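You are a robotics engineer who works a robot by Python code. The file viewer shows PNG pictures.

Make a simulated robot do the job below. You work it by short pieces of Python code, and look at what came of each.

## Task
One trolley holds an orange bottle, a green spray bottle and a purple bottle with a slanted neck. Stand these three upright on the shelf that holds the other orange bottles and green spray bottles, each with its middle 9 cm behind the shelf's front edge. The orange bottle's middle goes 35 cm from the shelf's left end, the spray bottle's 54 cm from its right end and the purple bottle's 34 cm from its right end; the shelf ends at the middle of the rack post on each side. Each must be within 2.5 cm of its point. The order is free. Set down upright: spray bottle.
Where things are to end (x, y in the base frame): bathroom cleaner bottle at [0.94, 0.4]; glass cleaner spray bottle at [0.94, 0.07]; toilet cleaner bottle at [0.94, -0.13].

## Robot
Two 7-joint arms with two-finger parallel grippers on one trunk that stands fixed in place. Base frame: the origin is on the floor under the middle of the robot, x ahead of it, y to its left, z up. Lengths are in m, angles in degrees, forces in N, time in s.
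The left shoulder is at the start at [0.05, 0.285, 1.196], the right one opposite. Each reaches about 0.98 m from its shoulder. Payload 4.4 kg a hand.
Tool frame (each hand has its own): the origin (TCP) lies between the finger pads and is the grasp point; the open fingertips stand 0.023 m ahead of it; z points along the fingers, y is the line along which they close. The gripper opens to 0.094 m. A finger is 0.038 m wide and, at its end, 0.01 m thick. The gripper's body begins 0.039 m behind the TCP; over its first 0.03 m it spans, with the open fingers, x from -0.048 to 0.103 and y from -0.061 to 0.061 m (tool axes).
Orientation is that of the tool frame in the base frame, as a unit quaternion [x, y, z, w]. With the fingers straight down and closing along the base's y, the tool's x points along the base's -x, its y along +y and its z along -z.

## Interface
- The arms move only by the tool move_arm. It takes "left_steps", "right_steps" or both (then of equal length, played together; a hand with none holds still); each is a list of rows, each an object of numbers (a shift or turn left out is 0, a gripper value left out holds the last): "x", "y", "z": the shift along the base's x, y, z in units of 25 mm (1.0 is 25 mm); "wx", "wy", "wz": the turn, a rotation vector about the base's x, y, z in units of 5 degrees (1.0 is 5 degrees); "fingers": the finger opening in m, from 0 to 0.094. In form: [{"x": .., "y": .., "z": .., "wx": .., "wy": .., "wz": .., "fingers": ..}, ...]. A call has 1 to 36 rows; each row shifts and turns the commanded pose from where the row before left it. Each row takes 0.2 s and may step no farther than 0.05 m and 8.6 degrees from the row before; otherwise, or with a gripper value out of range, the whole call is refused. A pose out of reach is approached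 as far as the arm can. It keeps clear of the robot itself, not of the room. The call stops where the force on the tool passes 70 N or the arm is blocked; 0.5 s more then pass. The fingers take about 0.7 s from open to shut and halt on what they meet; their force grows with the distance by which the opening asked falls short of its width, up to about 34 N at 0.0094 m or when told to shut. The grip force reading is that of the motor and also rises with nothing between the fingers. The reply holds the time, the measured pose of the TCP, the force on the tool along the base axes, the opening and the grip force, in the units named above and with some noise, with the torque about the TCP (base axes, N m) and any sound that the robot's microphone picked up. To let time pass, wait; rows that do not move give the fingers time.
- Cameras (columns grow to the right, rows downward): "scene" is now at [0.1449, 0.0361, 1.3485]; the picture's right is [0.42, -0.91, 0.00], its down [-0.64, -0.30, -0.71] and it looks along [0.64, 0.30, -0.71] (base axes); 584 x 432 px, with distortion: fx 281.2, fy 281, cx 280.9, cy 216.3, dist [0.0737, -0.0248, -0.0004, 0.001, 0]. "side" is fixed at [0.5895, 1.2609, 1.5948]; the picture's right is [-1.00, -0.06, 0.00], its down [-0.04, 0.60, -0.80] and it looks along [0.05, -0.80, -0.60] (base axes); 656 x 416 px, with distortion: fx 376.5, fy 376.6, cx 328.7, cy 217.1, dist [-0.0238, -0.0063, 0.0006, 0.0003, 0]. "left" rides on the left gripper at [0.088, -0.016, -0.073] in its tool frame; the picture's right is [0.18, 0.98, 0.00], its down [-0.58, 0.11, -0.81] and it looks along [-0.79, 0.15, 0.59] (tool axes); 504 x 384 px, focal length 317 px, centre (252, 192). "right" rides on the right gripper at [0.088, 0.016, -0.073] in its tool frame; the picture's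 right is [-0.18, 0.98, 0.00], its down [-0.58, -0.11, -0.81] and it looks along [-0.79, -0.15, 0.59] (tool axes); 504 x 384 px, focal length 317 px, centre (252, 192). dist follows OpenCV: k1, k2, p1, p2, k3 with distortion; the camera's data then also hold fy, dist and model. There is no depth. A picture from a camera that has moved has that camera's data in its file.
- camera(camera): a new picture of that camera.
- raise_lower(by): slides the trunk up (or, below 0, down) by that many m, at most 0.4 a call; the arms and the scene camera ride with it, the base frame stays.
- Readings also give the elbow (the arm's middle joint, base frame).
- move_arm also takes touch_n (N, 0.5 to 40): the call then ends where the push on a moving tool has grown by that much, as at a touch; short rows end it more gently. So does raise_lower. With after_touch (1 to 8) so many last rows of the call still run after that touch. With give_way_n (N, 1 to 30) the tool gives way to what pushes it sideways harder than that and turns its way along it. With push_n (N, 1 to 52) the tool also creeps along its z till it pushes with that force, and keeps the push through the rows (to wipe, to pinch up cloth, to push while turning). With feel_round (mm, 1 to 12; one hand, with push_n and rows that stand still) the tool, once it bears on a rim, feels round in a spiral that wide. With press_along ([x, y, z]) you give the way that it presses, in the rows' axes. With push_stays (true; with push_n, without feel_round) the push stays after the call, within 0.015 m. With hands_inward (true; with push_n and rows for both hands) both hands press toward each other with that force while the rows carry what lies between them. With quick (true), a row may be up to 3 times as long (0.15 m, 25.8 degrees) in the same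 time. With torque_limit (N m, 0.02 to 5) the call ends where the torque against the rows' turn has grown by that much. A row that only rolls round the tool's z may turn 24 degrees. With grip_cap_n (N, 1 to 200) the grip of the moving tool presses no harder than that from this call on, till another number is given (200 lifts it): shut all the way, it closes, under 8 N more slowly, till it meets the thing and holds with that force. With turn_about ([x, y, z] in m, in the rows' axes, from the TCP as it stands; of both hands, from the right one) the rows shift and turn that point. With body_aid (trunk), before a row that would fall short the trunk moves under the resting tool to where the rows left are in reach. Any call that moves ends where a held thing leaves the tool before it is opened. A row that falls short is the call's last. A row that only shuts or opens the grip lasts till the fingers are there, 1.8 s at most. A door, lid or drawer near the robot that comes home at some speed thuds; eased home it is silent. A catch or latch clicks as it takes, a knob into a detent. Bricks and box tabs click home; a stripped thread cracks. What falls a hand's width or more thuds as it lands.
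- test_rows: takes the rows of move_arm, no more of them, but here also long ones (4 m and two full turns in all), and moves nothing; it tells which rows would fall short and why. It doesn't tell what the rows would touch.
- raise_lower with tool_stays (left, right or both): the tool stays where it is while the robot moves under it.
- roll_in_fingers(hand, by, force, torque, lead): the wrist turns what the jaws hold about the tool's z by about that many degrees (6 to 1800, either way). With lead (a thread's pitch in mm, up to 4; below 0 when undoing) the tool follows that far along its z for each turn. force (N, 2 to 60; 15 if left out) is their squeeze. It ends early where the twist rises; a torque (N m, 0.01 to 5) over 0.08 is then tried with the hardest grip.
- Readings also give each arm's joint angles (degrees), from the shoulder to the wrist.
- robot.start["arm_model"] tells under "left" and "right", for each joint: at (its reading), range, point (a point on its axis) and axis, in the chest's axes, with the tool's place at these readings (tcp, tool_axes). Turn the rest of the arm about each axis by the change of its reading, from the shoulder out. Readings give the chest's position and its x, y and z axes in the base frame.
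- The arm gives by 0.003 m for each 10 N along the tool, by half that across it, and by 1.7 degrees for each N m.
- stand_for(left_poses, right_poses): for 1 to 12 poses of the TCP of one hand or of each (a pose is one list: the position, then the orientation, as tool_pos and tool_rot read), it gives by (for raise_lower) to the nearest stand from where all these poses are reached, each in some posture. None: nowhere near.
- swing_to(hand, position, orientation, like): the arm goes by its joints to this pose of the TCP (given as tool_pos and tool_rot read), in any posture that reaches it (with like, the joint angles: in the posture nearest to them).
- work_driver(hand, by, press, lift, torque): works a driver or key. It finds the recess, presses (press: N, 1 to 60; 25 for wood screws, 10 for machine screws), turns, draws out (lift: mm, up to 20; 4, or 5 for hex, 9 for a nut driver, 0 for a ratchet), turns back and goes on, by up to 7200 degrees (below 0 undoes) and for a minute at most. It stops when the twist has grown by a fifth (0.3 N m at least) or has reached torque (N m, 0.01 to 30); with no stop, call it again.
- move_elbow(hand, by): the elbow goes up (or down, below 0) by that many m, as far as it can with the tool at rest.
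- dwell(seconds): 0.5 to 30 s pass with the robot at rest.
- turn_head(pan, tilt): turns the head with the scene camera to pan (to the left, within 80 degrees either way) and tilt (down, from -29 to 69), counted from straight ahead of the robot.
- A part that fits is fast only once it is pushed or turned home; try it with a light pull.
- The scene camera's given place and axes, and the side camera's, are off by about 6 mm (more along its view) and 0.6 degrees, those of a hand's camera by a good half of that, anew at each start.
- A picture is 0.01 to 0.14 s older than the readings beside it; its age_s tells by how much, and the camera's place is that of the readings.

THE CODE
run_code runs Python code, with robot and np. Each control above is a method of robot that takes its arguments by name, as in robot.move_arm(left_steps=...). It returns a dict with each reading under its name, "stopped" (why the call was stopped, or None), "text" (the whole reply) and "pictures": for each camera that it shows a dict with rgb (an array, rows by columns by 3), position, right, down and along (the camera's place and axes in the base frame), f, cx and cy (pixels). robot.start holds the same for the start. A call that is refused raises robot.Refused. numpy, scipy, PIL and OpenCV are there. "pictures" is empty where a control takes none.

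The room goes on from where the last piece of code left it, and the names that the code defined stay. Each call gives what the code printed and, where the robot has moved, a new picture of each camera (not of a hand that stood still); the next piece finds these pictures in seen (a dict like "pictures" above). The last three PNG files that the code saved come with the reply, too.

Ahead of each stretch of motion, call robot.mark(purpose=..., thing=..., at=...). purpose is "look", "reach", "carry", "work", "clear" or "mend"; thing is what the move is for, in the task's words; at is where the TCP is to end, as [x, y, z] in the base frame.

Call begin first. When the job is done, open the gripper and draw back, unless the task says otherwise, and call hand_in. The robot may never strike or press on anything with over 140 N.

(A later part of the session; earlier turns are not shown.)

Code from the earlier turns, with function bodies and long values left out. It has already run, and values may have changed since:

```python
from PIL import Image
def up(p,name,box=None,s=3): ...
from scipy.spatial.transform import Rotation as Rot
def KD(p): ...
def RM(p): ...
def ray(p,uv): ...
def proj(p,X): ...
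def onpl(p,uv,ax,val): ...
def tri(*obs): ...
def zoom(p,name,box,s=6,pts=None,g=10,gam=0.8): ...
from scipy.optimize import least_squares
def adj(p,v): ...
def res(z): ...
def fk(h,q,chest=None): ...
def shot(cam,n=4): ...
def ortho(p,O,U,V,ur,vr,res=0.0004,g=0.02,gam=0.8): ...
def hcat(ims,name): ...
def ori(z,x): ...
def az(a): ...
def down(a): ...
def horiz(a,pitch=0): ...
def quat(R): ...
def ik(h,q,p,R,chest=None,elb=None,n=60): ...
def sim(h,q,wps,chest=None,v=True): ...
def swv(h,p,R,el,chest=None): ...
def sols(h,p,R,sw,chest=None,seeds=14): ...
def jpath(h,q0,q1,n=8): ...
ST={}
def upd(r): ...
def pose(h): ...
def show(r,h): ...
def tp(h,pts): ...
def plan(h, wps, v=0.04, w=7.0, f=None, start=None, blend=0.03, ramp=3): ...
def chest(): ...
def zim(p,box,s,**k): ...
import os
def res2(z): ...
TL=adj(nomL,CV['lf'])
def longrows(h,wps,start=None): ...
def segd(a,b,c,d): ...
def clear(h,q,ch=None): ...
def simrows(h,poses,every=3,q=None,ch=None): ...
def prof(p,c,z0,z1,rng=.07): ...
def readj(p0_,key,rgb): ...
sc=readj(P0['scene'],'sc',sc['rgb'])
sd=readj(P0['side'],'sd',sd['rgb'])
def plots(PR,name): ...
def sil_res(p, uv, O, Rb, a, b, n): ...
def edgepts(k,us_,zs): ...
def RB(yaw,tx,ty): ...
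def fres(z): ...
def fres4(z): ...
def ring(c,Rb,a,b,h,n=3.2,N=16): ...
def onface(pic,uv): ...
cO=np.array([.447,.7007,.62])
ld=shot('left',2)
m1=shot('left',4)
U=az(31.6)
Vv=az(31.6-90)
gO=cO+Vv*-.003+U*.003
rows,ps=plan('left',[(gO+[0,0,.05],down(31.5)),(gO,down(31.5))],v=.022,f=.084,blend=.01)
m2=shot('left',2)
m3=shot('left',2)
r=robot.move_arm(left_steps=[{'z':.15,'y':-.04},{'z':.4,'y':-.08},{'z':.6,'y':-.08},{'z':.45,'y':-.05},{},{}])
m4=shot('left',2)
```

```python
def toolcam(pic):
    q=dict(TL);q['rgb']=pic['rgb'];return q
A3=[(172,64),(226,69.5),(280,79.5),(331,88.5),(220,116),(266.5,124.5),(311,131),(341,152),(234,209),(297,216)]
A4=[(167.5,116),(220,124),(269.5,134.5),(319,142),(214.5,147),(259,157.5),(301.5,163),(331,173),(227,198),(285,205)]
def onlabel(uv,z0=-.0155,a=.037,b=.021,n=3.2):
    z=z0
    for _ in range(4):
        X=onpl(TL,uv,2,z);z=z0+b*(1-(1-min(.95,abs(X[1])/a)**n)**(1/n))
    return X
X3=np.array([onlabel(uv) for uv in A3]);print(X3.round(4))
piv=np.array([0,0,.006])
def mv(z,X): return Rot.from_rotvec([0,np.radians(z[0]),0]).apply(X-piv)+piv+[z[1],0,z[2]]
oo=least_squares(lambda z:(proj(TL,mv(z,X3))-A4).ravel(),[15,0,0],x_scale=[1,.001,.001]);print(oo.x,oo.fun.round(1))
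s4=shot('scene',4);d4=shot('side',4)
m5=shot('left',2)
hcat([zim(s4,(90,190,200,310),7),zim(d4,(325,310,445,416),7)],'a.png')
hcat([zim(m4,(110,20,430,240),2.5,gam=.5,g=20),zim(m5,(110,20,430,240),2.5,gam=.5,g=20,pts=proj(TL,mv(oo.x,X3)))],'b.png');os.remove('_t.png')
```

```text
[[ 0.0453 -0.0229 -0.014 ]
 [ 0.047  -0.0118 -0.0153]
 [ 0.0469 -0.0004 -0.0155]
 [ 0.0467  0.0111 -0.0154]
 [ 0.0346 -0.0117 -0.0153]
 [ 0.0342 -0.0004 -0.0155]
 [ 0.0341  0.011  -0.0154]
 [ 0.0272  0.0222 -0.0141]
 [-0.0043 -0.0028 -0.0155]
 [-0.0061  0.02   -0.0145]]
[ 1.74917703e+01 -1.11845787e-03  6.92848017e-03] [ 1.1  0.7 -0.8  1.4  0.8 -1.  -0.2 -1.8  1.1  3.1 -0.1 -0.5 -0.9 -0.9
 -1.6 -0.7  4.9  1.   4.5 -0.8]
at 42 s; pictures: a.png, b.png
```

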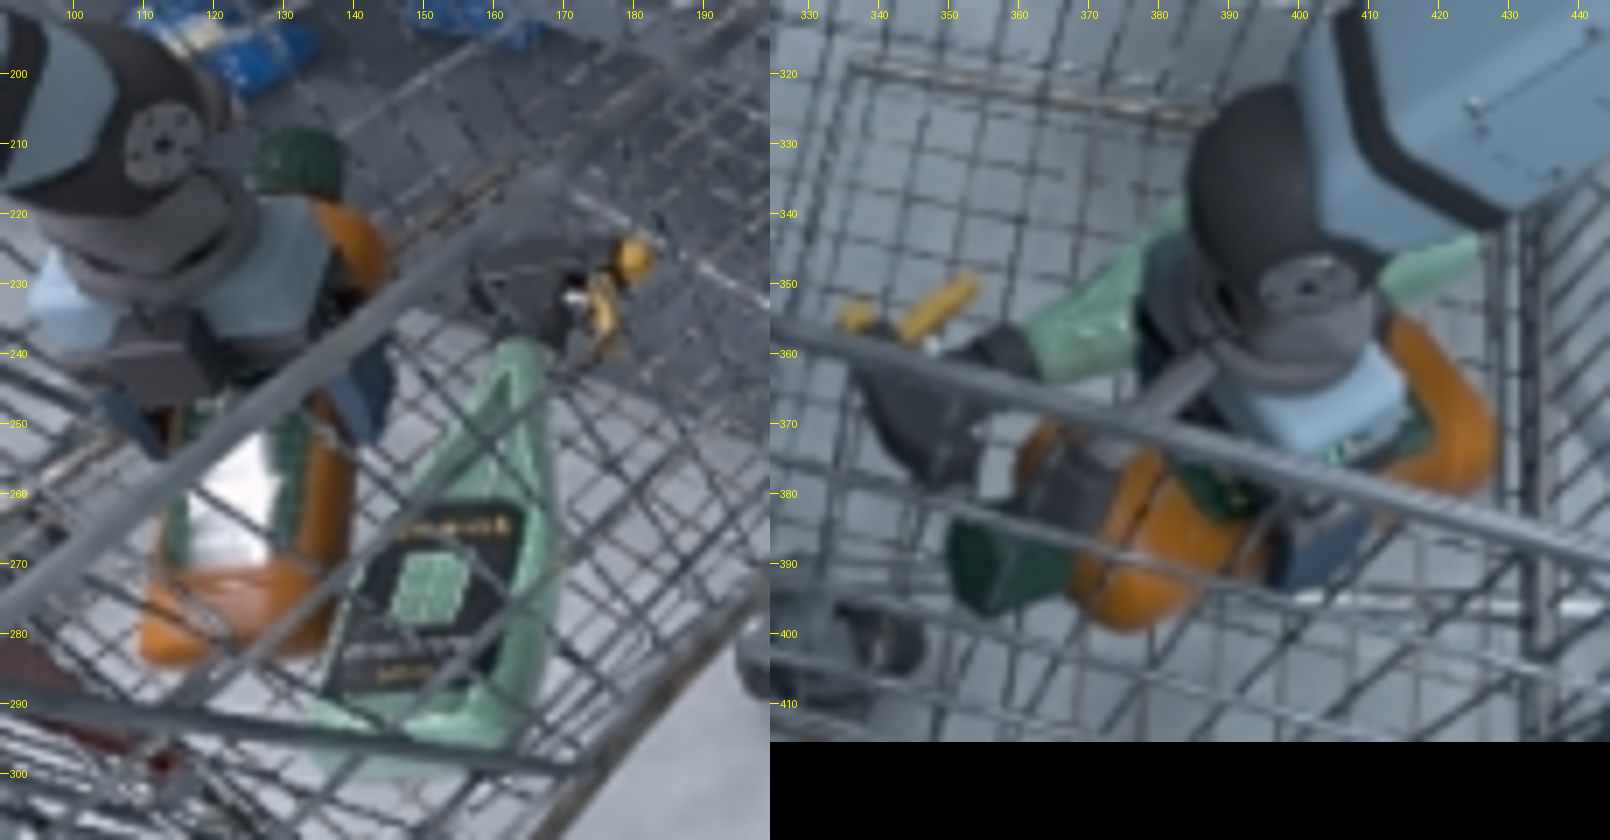

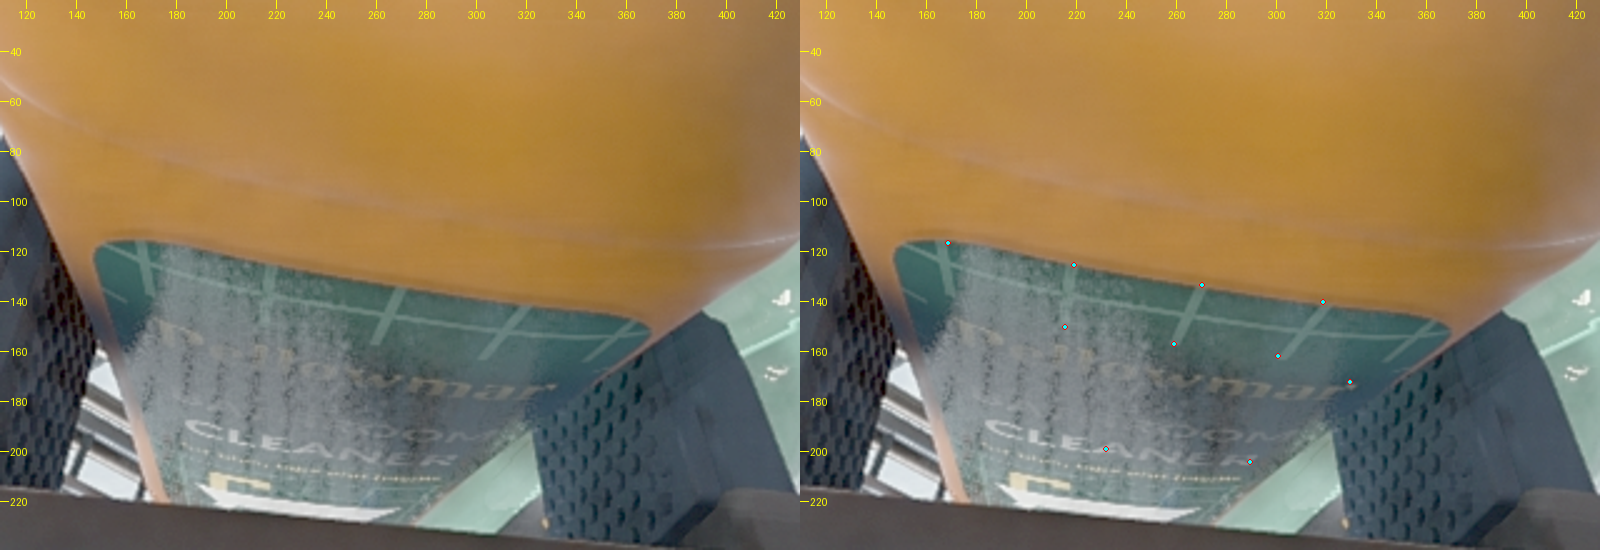

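```python
p,R=pose('left')
def tilt(a,phi): return horiz(a,90-phi) if phi>1e-6 else down(a)
rows,ps=plan('left',[((.447,.7016,.735),tilt(31.5,6))],v=.018,ramp=3)
rows=rows+[{}]
simrows('left',ps,3);print(len(rows),robot.test_rows(left_steps=rows)['text'])
r=robot.move_arm(left_steps=rows);show(r,'left')
m6=shot('left',2)
hcat([zim(m4,(60,0,480,240),1.9,gam=.5,g=20),zim(m6,(60,0,480,240),1.9,gam=.5,g=20)],'a.png');os.remove('_t.png')
```

```text
0 [0.447 0.702 0.659] [  69.   71. -120.   73.  100.  -39. -150.] 0.000 [0.19 0.68 1.13] {'upper': ('handle', 0.075), 'fore': ('rimB', 0.054), 'hand': ('wallL2', 0.051)}
3 [0.447 0.702 0.702] [  74.   76. -121.   80.   92.  -41. -144.] 0.000 [0.16 0.69 1.15] {'upper': ('handle', 0.094), 'fore': ('handle', 0.06), 'hand': ('wallL2', 0.068)}
6 [0.447 0.702 0.735] [  78.   80. -120.   85.   87.  -43. -140.] 0.000 [0.13 0.7  1.16] {'upper': ('handle', 0.107), 'fore': ('handle', 0.06), 'hand': ('wallL1', 0.072)}
8 every row is in reach
t 43.7 stop None | left [0.4477 0.7002 0.7354] x [0.85  0.516 0.104] z [ 0.088  0.056 -0.995] F [0.6, -0.1, -5.8] M [0.02, -0.03, 0.0] w 0.0736 33.6 q [75.2, 79.6, -117.7, 84.2, 86.5, -43.0, -140.4] elb [0.1379, 0.6914, 1.1695] chest 1.1995
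   > left joints allow a turn about the tool's z of: [30.0, -310.0]
at 44 s; pictures: scene, left, side, a.png
```

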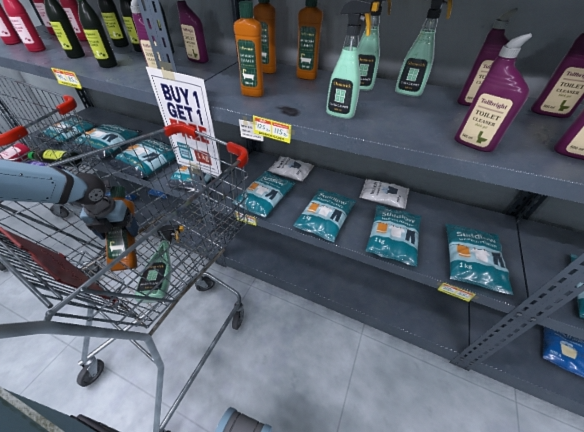

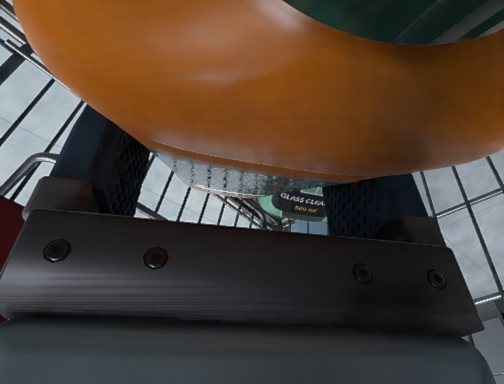

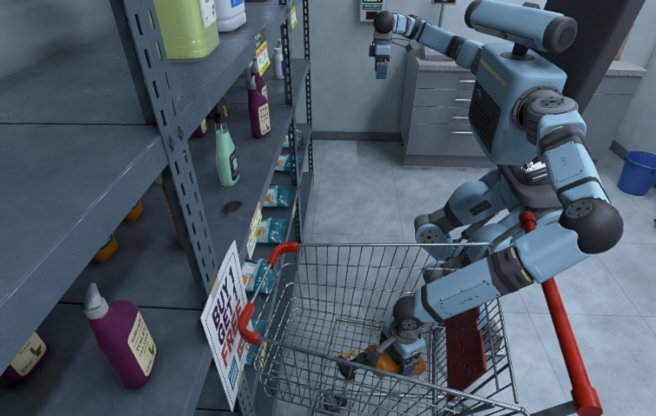

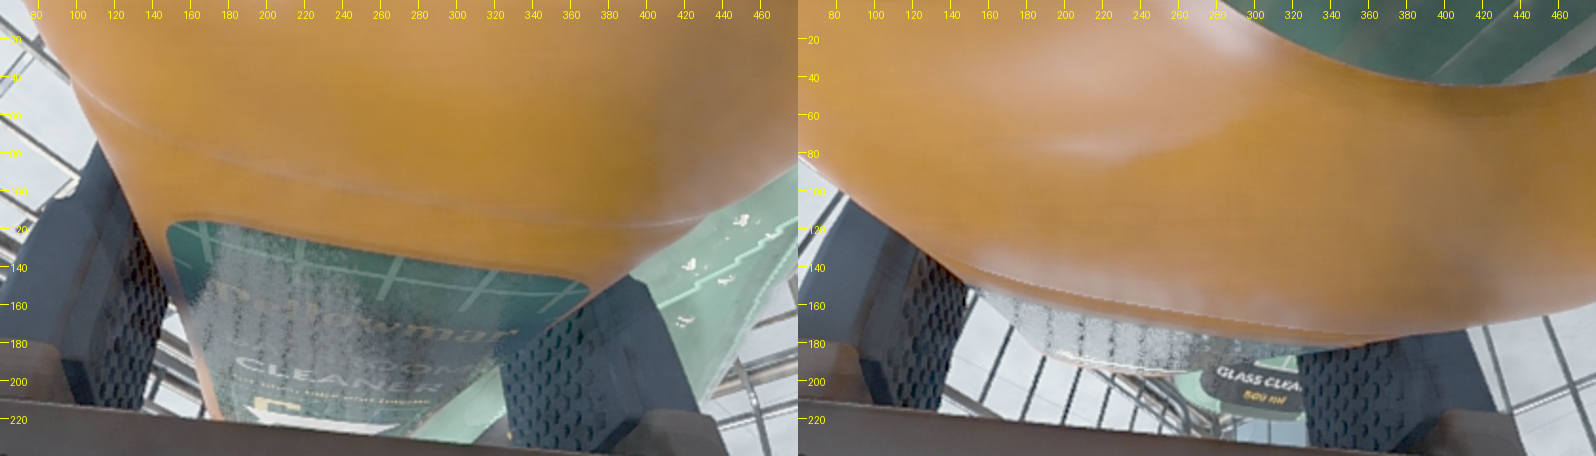

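```python
s5=shot('scene',4);d5=shot('side',4)
gr=mv([-oo.x[0],0,0],onpl(TL,(265,105),2,-.03))  # rough
def omodel(th,tx=0,tz=0,pv=np.array([.019,0,.006])):
    # orange bottle in the tool frame: x along its axis, base at -0.103, mid plane at z 0.0055
    P=[]
    for h,a,b in [(.003,.036,.02),(.10,.036,.021),(.175,.039,.022),(.205,.018,.018),(.24,.018,.018)]:
        t=np.linspace(0,2*np.pi,16,endpoint=False);n=3.2 if a>.02 else 2
        P.append(np.c_[np.full(16,h-.106),a*np.sign(np.sin(t))*np.abs(np.sin(t))**(2/n),.0055+b*np.sign(np.cos(t))*np.abs(np.cos(t))**(2/n)])
    P=np.vstack(P+[[[.047,0,-.0155],[-.072,0,-.0155]]])
    return Rot.from_rotvec([0,np.radians(th),0]).apply(P-pv)+pv+[tx,0,tz]
for th in (30,33,36):print(th,proj(TL,omodel(th)[[8,-2,-1]]).round())
M_=omodel(33)
hcat([zim(s5,(80,180,190,300),7,pts=proj(s5,tp('left',M_))),zim(d5,(325,300,445,416),7,pts=proj(d5,tp('left',M_)))],'a.png');os.remove('_t.png')
zoom(m6,'b.png',(0,0,504,240),3,gam=.5,g=20,pts=proj(TL,M_[(M_-TL['position'])@TL['along']>.005]))
```

```text
30 [[222. 203.]
 [268. 164.]
 [225. 201.]]
33 [[223. 194.]
 [266. 171.]
 [226. 194.]]
36 [[224. 185.]
 [265. 178.]
 [227. 186.]]
at 44 s; pictures: a.png, b.png
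```

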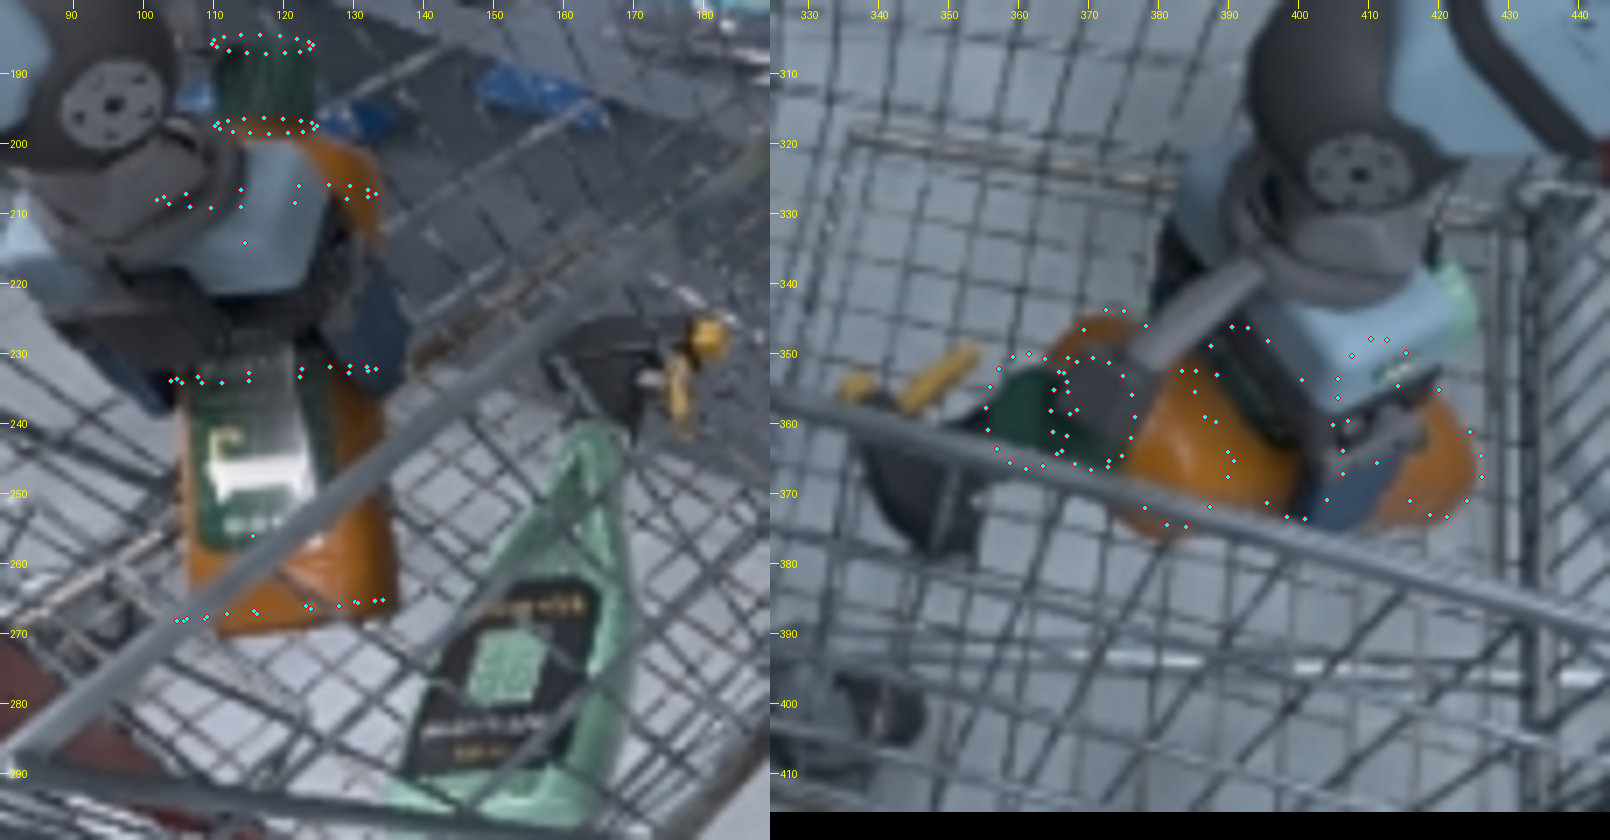

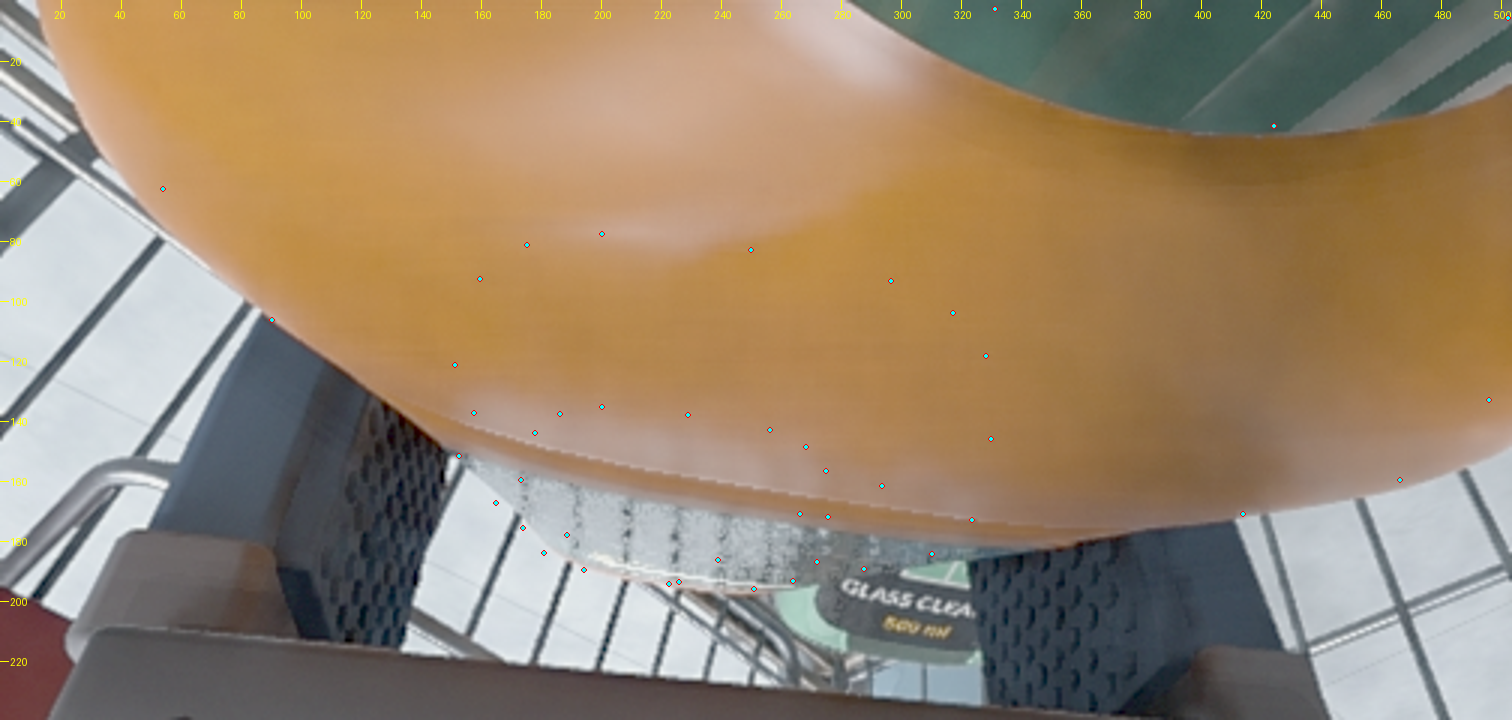

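```python
RO=horiz(0,33);pO=np.array([.9246,.398,1.063])
wps=[((.50,.66,.84),tilt(28,22)),((.59,.58,1.0),tilt(18,44)),((.70,.47,1.10),tilt(6,55)),((.80,.40,1.105),RO),(pO+[-.004,0,.028],RO)]
rows,ps=plan('left',wps,v=.032,w=5,blend=.04,ramp=4)
qe=simrows('left',ps,3);print(len(rows),robot.test_rows(left_steps=rows)['text'])
```

```text
0 [0.451 0.698 0.742] [  76.   80. -118.   85.   85.  -43. -139.] 0.000 [0.13 0.7  1.17] {'upper': ('handle', 0.112), 'fore': ('handle', 0.065), 'hand': ('wallL1', 0.075)}
3 [0.481 0.675 0.802] [  81.   84. -115.   94.   71.  -45. -130.] 0.000 [0.11 0.7  1.18] {'upper': ('handle', 0.128), 'fore': ('handle', 0.079), 'hand': ('wallL1', 0.106)}
6 [0.522 0.64  0.879] [  86.   85. -111.  102.   59.  -48. -122.] 0.000 [0.1  0.7  1.19] {'upper': ('handle', 0.139), 'fore': ('handle', 0.103), 'hand': ('rimR', 0.124)}
9 [0.564 0.603 0.954] [  90.   84. -107.  107.   52.  -50. -119.] 0.000 [0.11 0.7  1.19] {'upper': ('handle', 0.142), 'fore': ('handle', 0.127), 'hand': ('rimR', 0.121)}
12 [0.612 0.557 1.019] [  94.   80. -104.  108.   48.  -51. -118.] 0.000 [0.14 0.7  1.2 ] {'upper': ('handle', 0.144), 'fore': ('handle', 0.149), 'hand': ('rimR', 0.141)}
15 [0.668 0.502 1.07 ] [  96.   72. -101.  105.   47.  -50. -119.] 0.000 [0.2  0.68 1.21] {'upper': ('handle', 0.147), 'fore': ('handle', 0.169), 'hand': ('rimR', 0.171)}
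18 [0.733 0.447 1.1  ] [  97.   62. -100.   97.   48.  -47. -121.] 0.000 [0.26 0.65 1.22] {'upper': ('handle', 0.151), 'fore': ('handle', 0.201), 'hand': ('shelf', 0.188)}
21 [0.814 0.406 1.102] [  96.   51. -100.   83.   51.  -41. -126.] 0.000 [0.33 0.6  1.22] {'upper': ('handle', 0.157), 'fore': ('upper', 0.167), 'hand': ('shelf', 0.145)}
24 [0.897 0.398 1.094] [  94.   39. -100.   63.   61.  -35. -137.] 0.000 [0.39 0.54 1.22] {'upper': ('handle', 0.163), 'fore': ('upper', 0.117), 'hand': ('upper', 0.109)}
26 [0.921 0.398 1.091] [  93.   36. -100.   56.   65.  -33. -142.] 0.000 [0.4  0.51 1.21] {'upper': ('handle', 0.165), 'fore': ('upper', 0.108), 'hand': ('upper', 0.1)}
27 every row is in reach
at 44 s; pictures: scene, side
```

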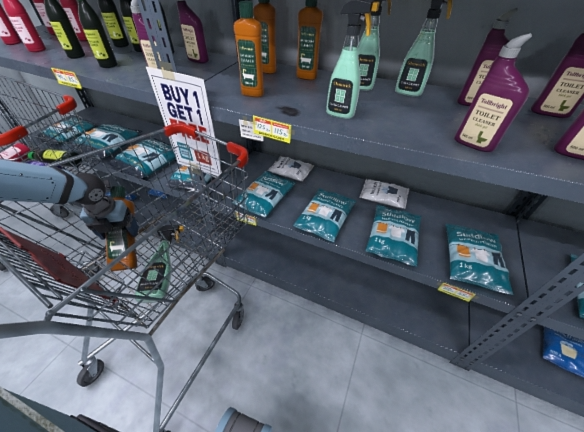

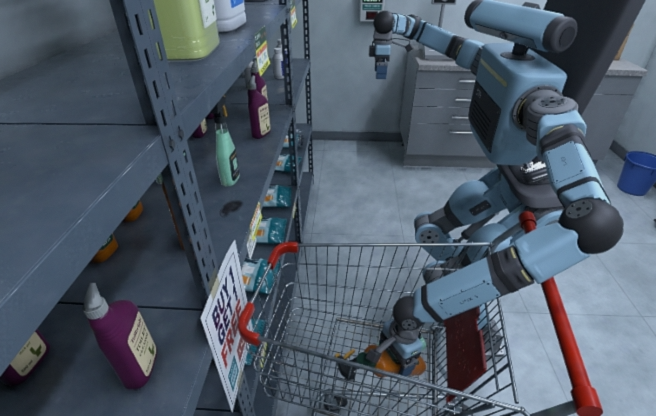

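```python
r=robot.move_arm(left_steps=rows);show(r,'left')
s6=shot('scene',4);d6=shot('side',4);m7=shot('left',2)
hcat([zim(s6,(230,0,350,140),6,pts=proj(s6,tp('left',M_))),zim(d6,(180,80,300,240),6,pts=proj(d6,tp('left',M_)))],'a.png');os.remove('_t.png')
zoom(m7,'b.png',(0,0,504,240),3,gam=.5,g=20,pts=proj(TL,M_[(M_-TL['position'])@TL['along']>.005]))
print(tp('left',M_[:16]).mean(0),tp('left',M_[64:80]).mean(0))
```

```text
t 50.2 stop None | left [0.922  0.4013 1.0949] x [0.545 0.008 0.838] z [ 0.838  0.007 -0.545] F [-0.2, 0.1, -6.2] M [-0.03, 0.08, 0.02] w 0.0736 33.2 q [93.7, 35.5, -100.8, 55.5, 66.3, -33.2, -142.0] elb [0.4042, 0.5119, 1.2197] chest 1.1997
   > left joints allow a turn about the tool's z of: [30.0, -360.0]
[0.93683148 0.40111521 0.98556045] [0.93693548 0.40182996 1.22255935]
at 50 s; pictures: scene, left, side, a.png, b.png
```

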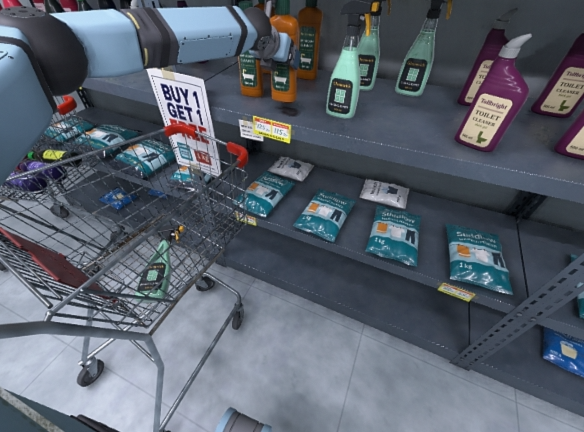

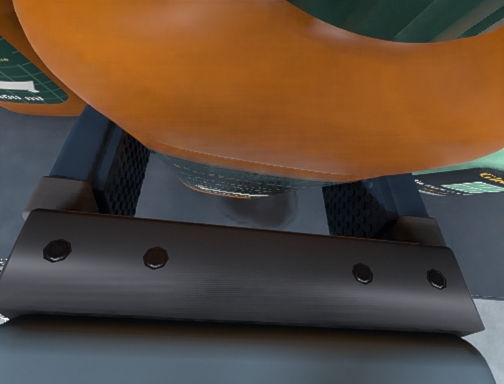

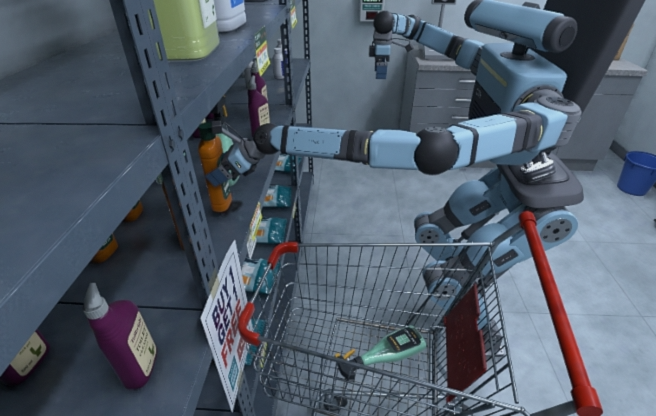

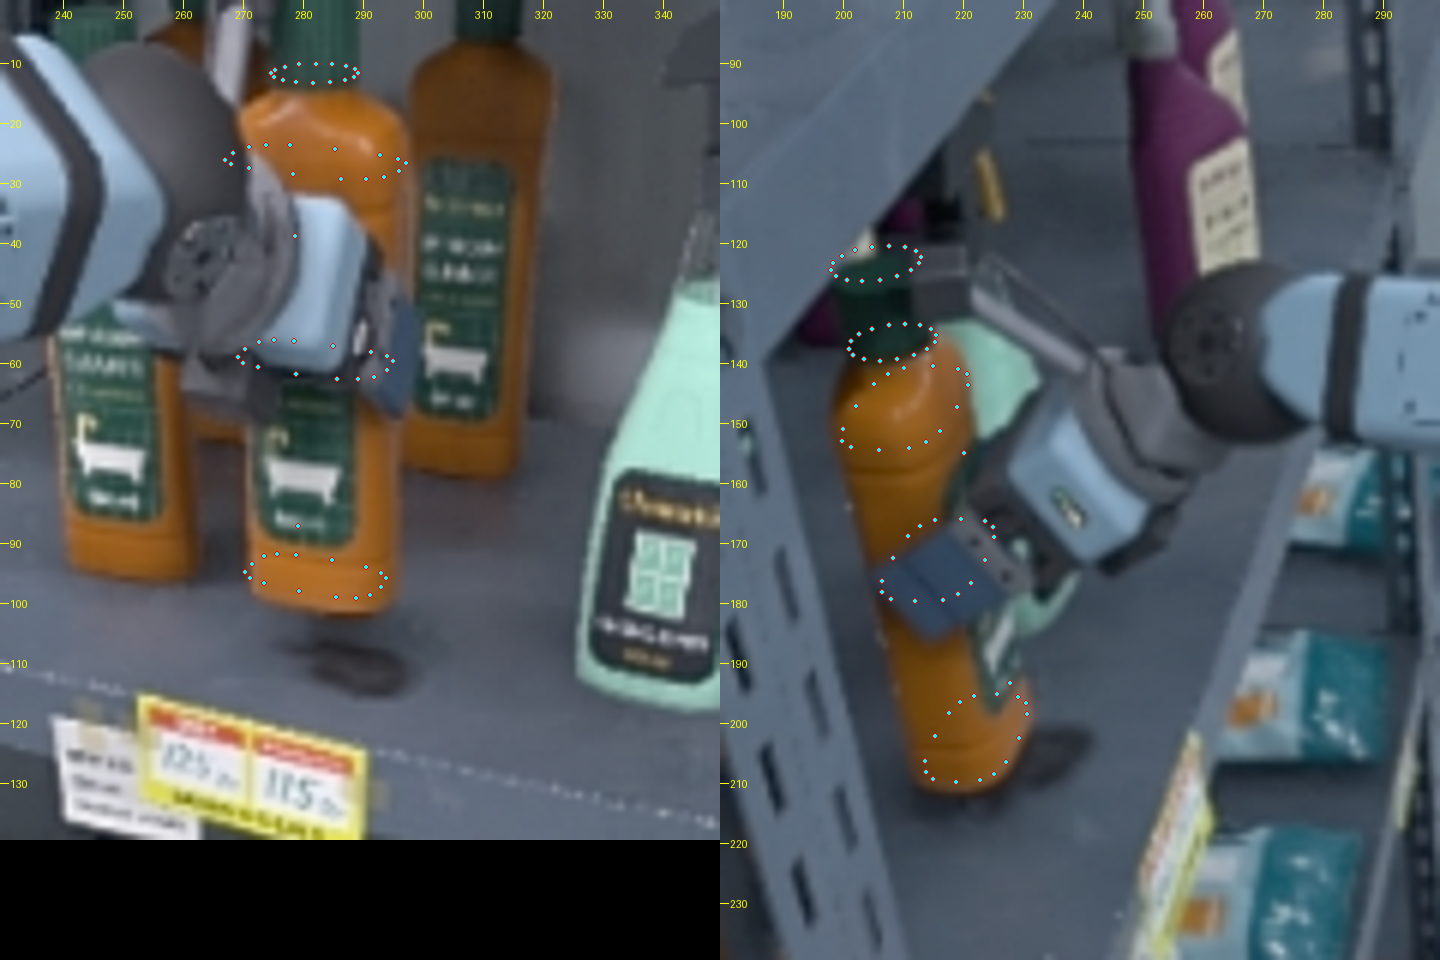

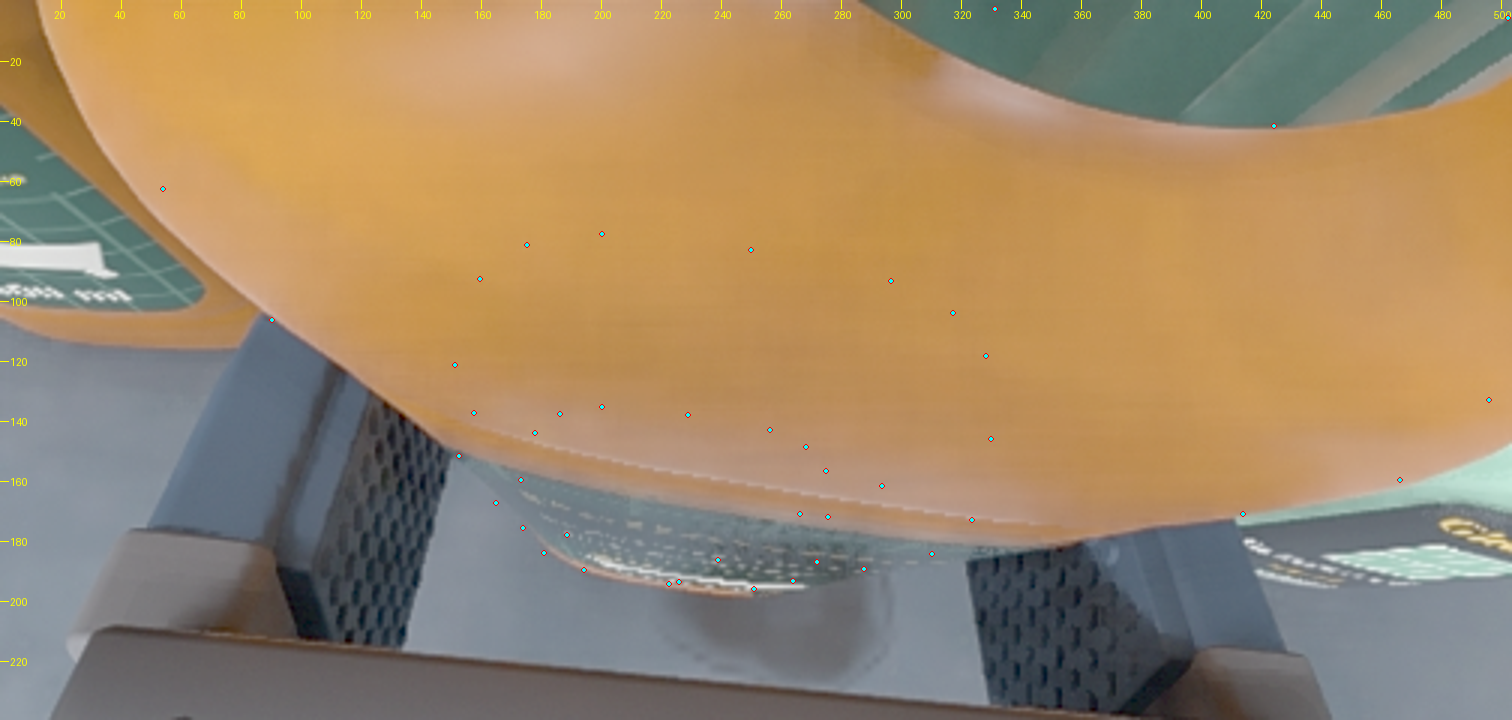

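```python
p,R=pose('left')
rows,ps=plan('left',[(p+[.002,-.001,-.012],R),(p+[.002,-.001,-.038],R)],v=.004,blend=.002,ramp=1)
r=robot.move_arm(left_steps=rows,touch_n=4.5);show(r,'left')
```

```text
t 52.4 stop stopped in row 9 (left hand): the force on the tool changed by as much as was asked; the commanded pose now lies on the row's line, as far along as the tool got | left [0.921  0.3987 1.0707] x [0.538 0.001 0.843] z [ 0.843 -0.002 -0.538] F [0.2, -2.4, -0.7] M [0.0, 0.07, 0.0] w 0.0736 34.4 q [91.7, 35.4, -100.7, 55.5, 63.9, -31.1, -140.3] elb [0.4067, 0.514, 1.2043] chest 1.1994
   > left joints allow a turn about the tool's z of: [40.0, -360.0]
   > stopped in row 9 (left hand): the force on the tool changed by as much as was asked; the commanded pose now lies on the row's line, as far along as the tool got
at 52 s; pictures: scene, left, side
```

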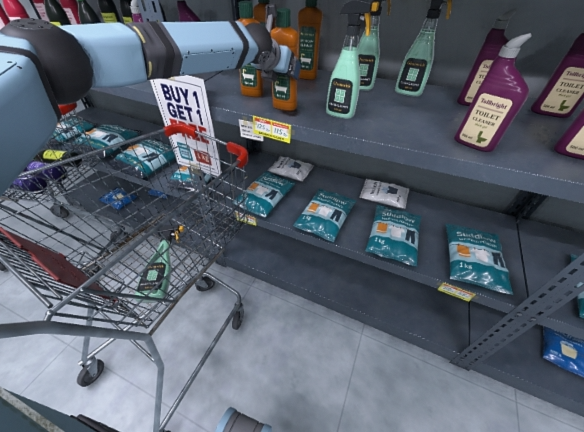

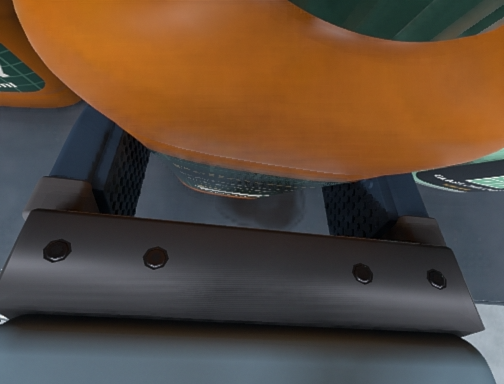

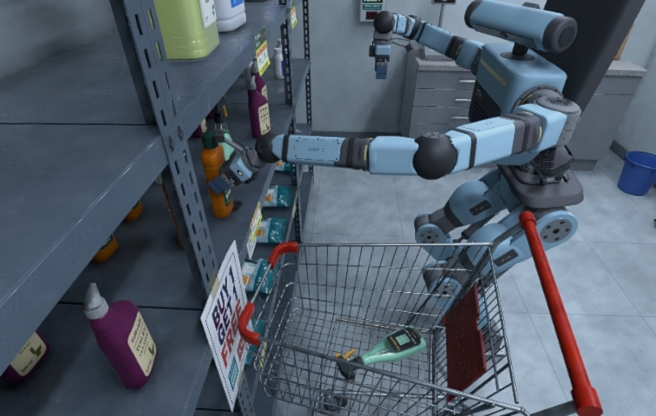

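```python
p,R=pose('left')
robot.mark(purpose='clear',thing='orange bottle',at=[.85,.399,1.095])
rows,ps=plan('left',[(p+[-.07,0,.022],R)],v=.018,ramp=3)
r=robot.move_arm(left_steps=[{'fingers':.094},{},{}]+rows);show(r,'left')
m8=shot('left',2)
```

```text
t 56.2 stop None | left [0.8554 0.398  1.0887] x [ 0.539 -0.001  0.842] z [ 0.842 -0.003 -0.539] F [-0.3, -0.8, -0.6] M [0.0, 0.01, 0.0] w 0.094 0.0 q [94.1, 45.3, -100.1, 74.4, 53.6, -37.6, -128.9] elb [0.3608, 0.5692, 1.2177] chest 1.1994
   > left joints allow a turn about the tool's z of: [70.0, -360.0]
at 56 s; pictures: scene, left, side
```

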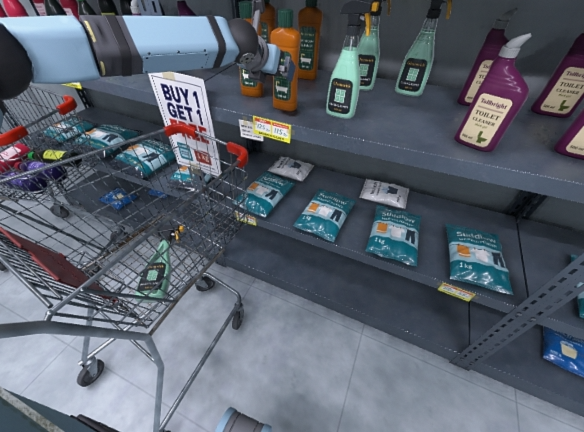

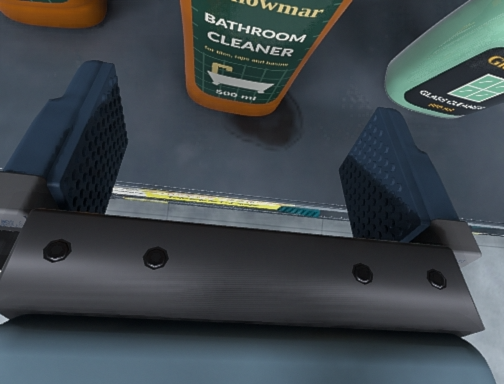

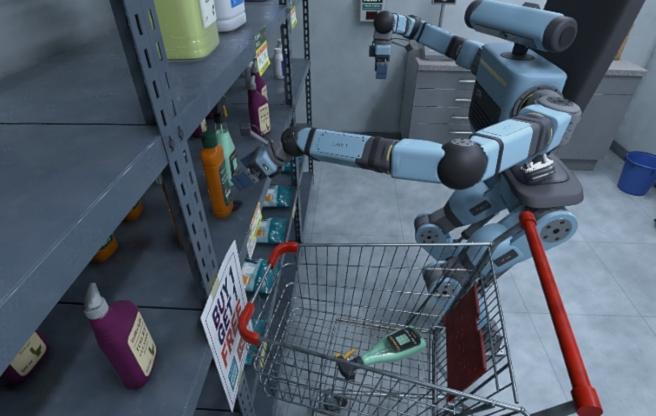

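```python
print('orange base front',onpl(m8,(235,112.5),2,.952),'shelf edge',onpl(m8,(240,199),2,.95))
s7=shot('scene',5);d7=shot('side',5)
ic=tri((m1,(325,173.5)),(sc,(151.5,274)),(sd,(402,339.5)));print('icon',ic,tri((s7,(151.5,274.5)),(d7,(402,339.5))))
US=az(27);VS=az(27-90);cS=ic[0].copy()
hcat([ortho(q,(cS[0],cS[1],z),VS,US,(-.07,.07),(-.08,.24),res=.0004,gam=.7) for q,z in[(m1,.612),(s7,.612),(d7,.612),(d7,.63)]],'a.png')
gS=cS+US*.05;gS[2]=.615
wps=[((.76,.42,1.09),tilt(5,45)),((.60,.54,.98),tilt(20,18)),((.49,.60,.84),down(27)),(gS+[0,0,.085],down(27))]
rows,ps=plan('left',wps,v=.045,w=8,blend=.05)
qe=simrows('left',ps,3);print(len(rows),robot.test_rows(left_steps=rows)['text'])
q2,e,el=ik('left',qe,gS,down(27),chest());print(gS,q2.round(),el,clear('left',q2,chest()))
```

```text
orange base front [0.91730803 0.39283028 0.952     ] shelf edge [0.84933774 0.38160738 0.95      ]
icon (array([0.4075, 0.5784, 0.6314]), [0.0029, 0.0012, 0.002]) (array([0.4088, 0.5785, 0.6308]), [0.0007, 0.0007])
0 [0.841 0.402 1.089] [  95.   47. -100.   77.   55.  -40. -129.] 0.000 [0.35 0.58 1.22] {'upper': ('handle', 0.158), 'fore': ('upper', 0.151), 'hand': ('shelf', 0.122)}
3 [0.738 0.44  1.07 ] [  98.   58. -102.   92.   63.  -55. -128.] 0.000 [0.29 0.63 1.23] {'upper': ('handle', 0.155), 'fore': ('upper', 0.203), 'hand': ('shelf', 0.164)}
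6 [0.644 0.507 1.009] [  97.   68. -105.   98.   72.  -64. -128.] 0.000 [0.22 0.67 1.22] {'upper': ('handle', 0.148), 'fore': ('handle', 0.181), 'hand': ('rimR', 0.131)}
9 [0.56  0.562 0.928] [  92.   76. -109.  100.   79.  -66. -130.] 0.000 [0.17 0.69 1.2 ] {'upper': ('handle', 0.142), 'fore': ('handle', 0.148), 'hand': ('rimR', 0.088)}
12 [0.491 0.596 0.824] [  84.   78. -114.   96.   84.  -60. -133.] 0.000 [0.15 0.69 1.18] {'upper': ('handle', 0.124), 'fore': ('handle', 0.11), 'hand': ('rimR', 0.085)}
15 [0.456 0.601 0.714] [  74.   73. -119.   90.   84.  -46. -133.] 0.000 [0.18 0.68 1.15] {'upper': ('handle', 0.099), 'fore': ('handle', 0.081), 'hand': ('wallR1', 0.075)}
16 [0.452 0.601 0.7  ] [  73.   73. -119.   89.   84.  -45. -132.] 0.000 [0.18 0.68 1.15] {'upper': ('handle', 0.095), 'fore': ('handle', 0.078), 'hand': ('wallR1', 0.075)}
17 every row is in reach
[0.45205033 0.60109952 0.615     ] [  64.   64. -121.   78.   88.  -35. -135.] [0.22660814 0.65471945 1.10368066] {'upper': ('handle', 0.072), 'fore': ('rimB', 0.061), 'hand': ('wallR2', 0.064)}
at 56 s; pictures: scene, side, a.png
```

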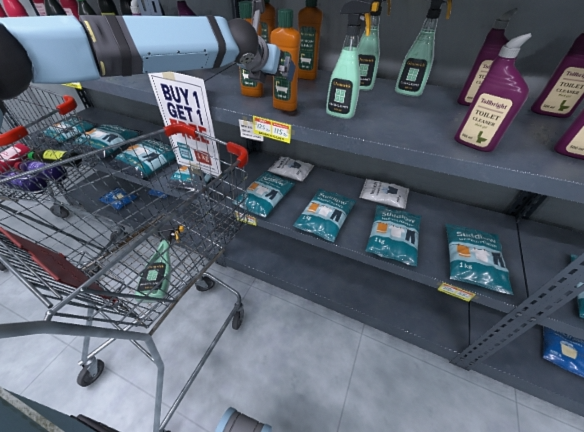

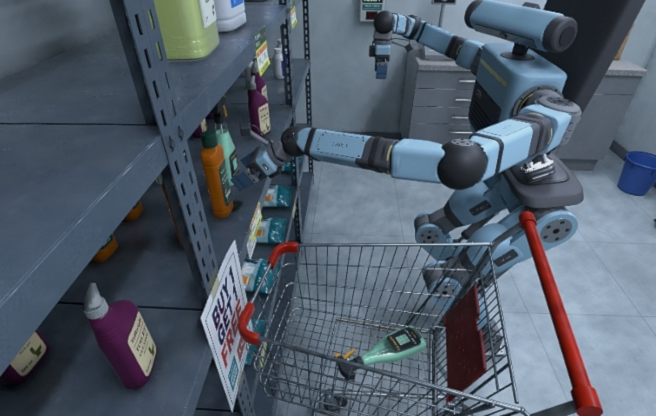

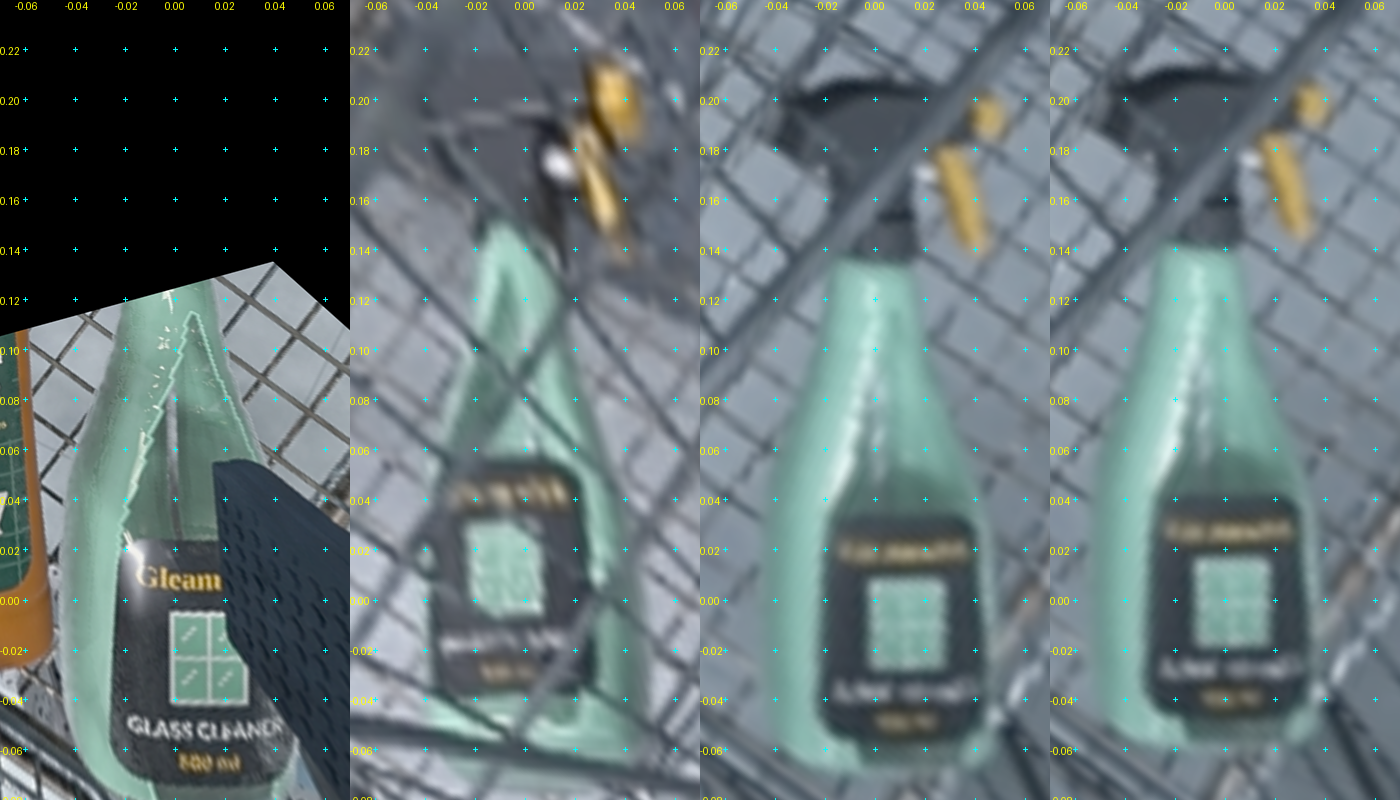

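```python
robot.mark(purpose='reach',thing='green spray bottle',at=gS.round(3).tolist())
r=robot.move_arm(left_steps=rows);show(r,'left')
n1=shot('left',4)
hcat([ortho(n1,(cS[0],cS[1],z),VS,US,(-.07,.07),(-.09,.12),res=.00022,gam=.7,g=.01) for z in(.611,.631)],'a.png')
print(ST['left_tool_pos'],n1['position']-pose('left')[1]@TL['position'])
```

```text
t 60.1 stop None | left [0.4519 0.5993 0.7019] x [ 0.89   0.455 -0.004] z [-0.003 -0.003 -1.   ] F [-0.2, -0.4, -0.5] M [-0.03, -0.02, 0.0] w 0.094 0.2 q [73.9, 72.9, -119.7, 89.9, 83.8, -45.1, -132.2] elb [0.1832, 0.6792, 1.1468] chest 1.1974
   > left joints allow a turn about the tool's z of: [40.0, -300.0]
[0.4519, 0.5993, 0.7019] [0.44997006 0.59789734 0.70130381]
at 60 s; pictures: scene, left, side, a.png
```

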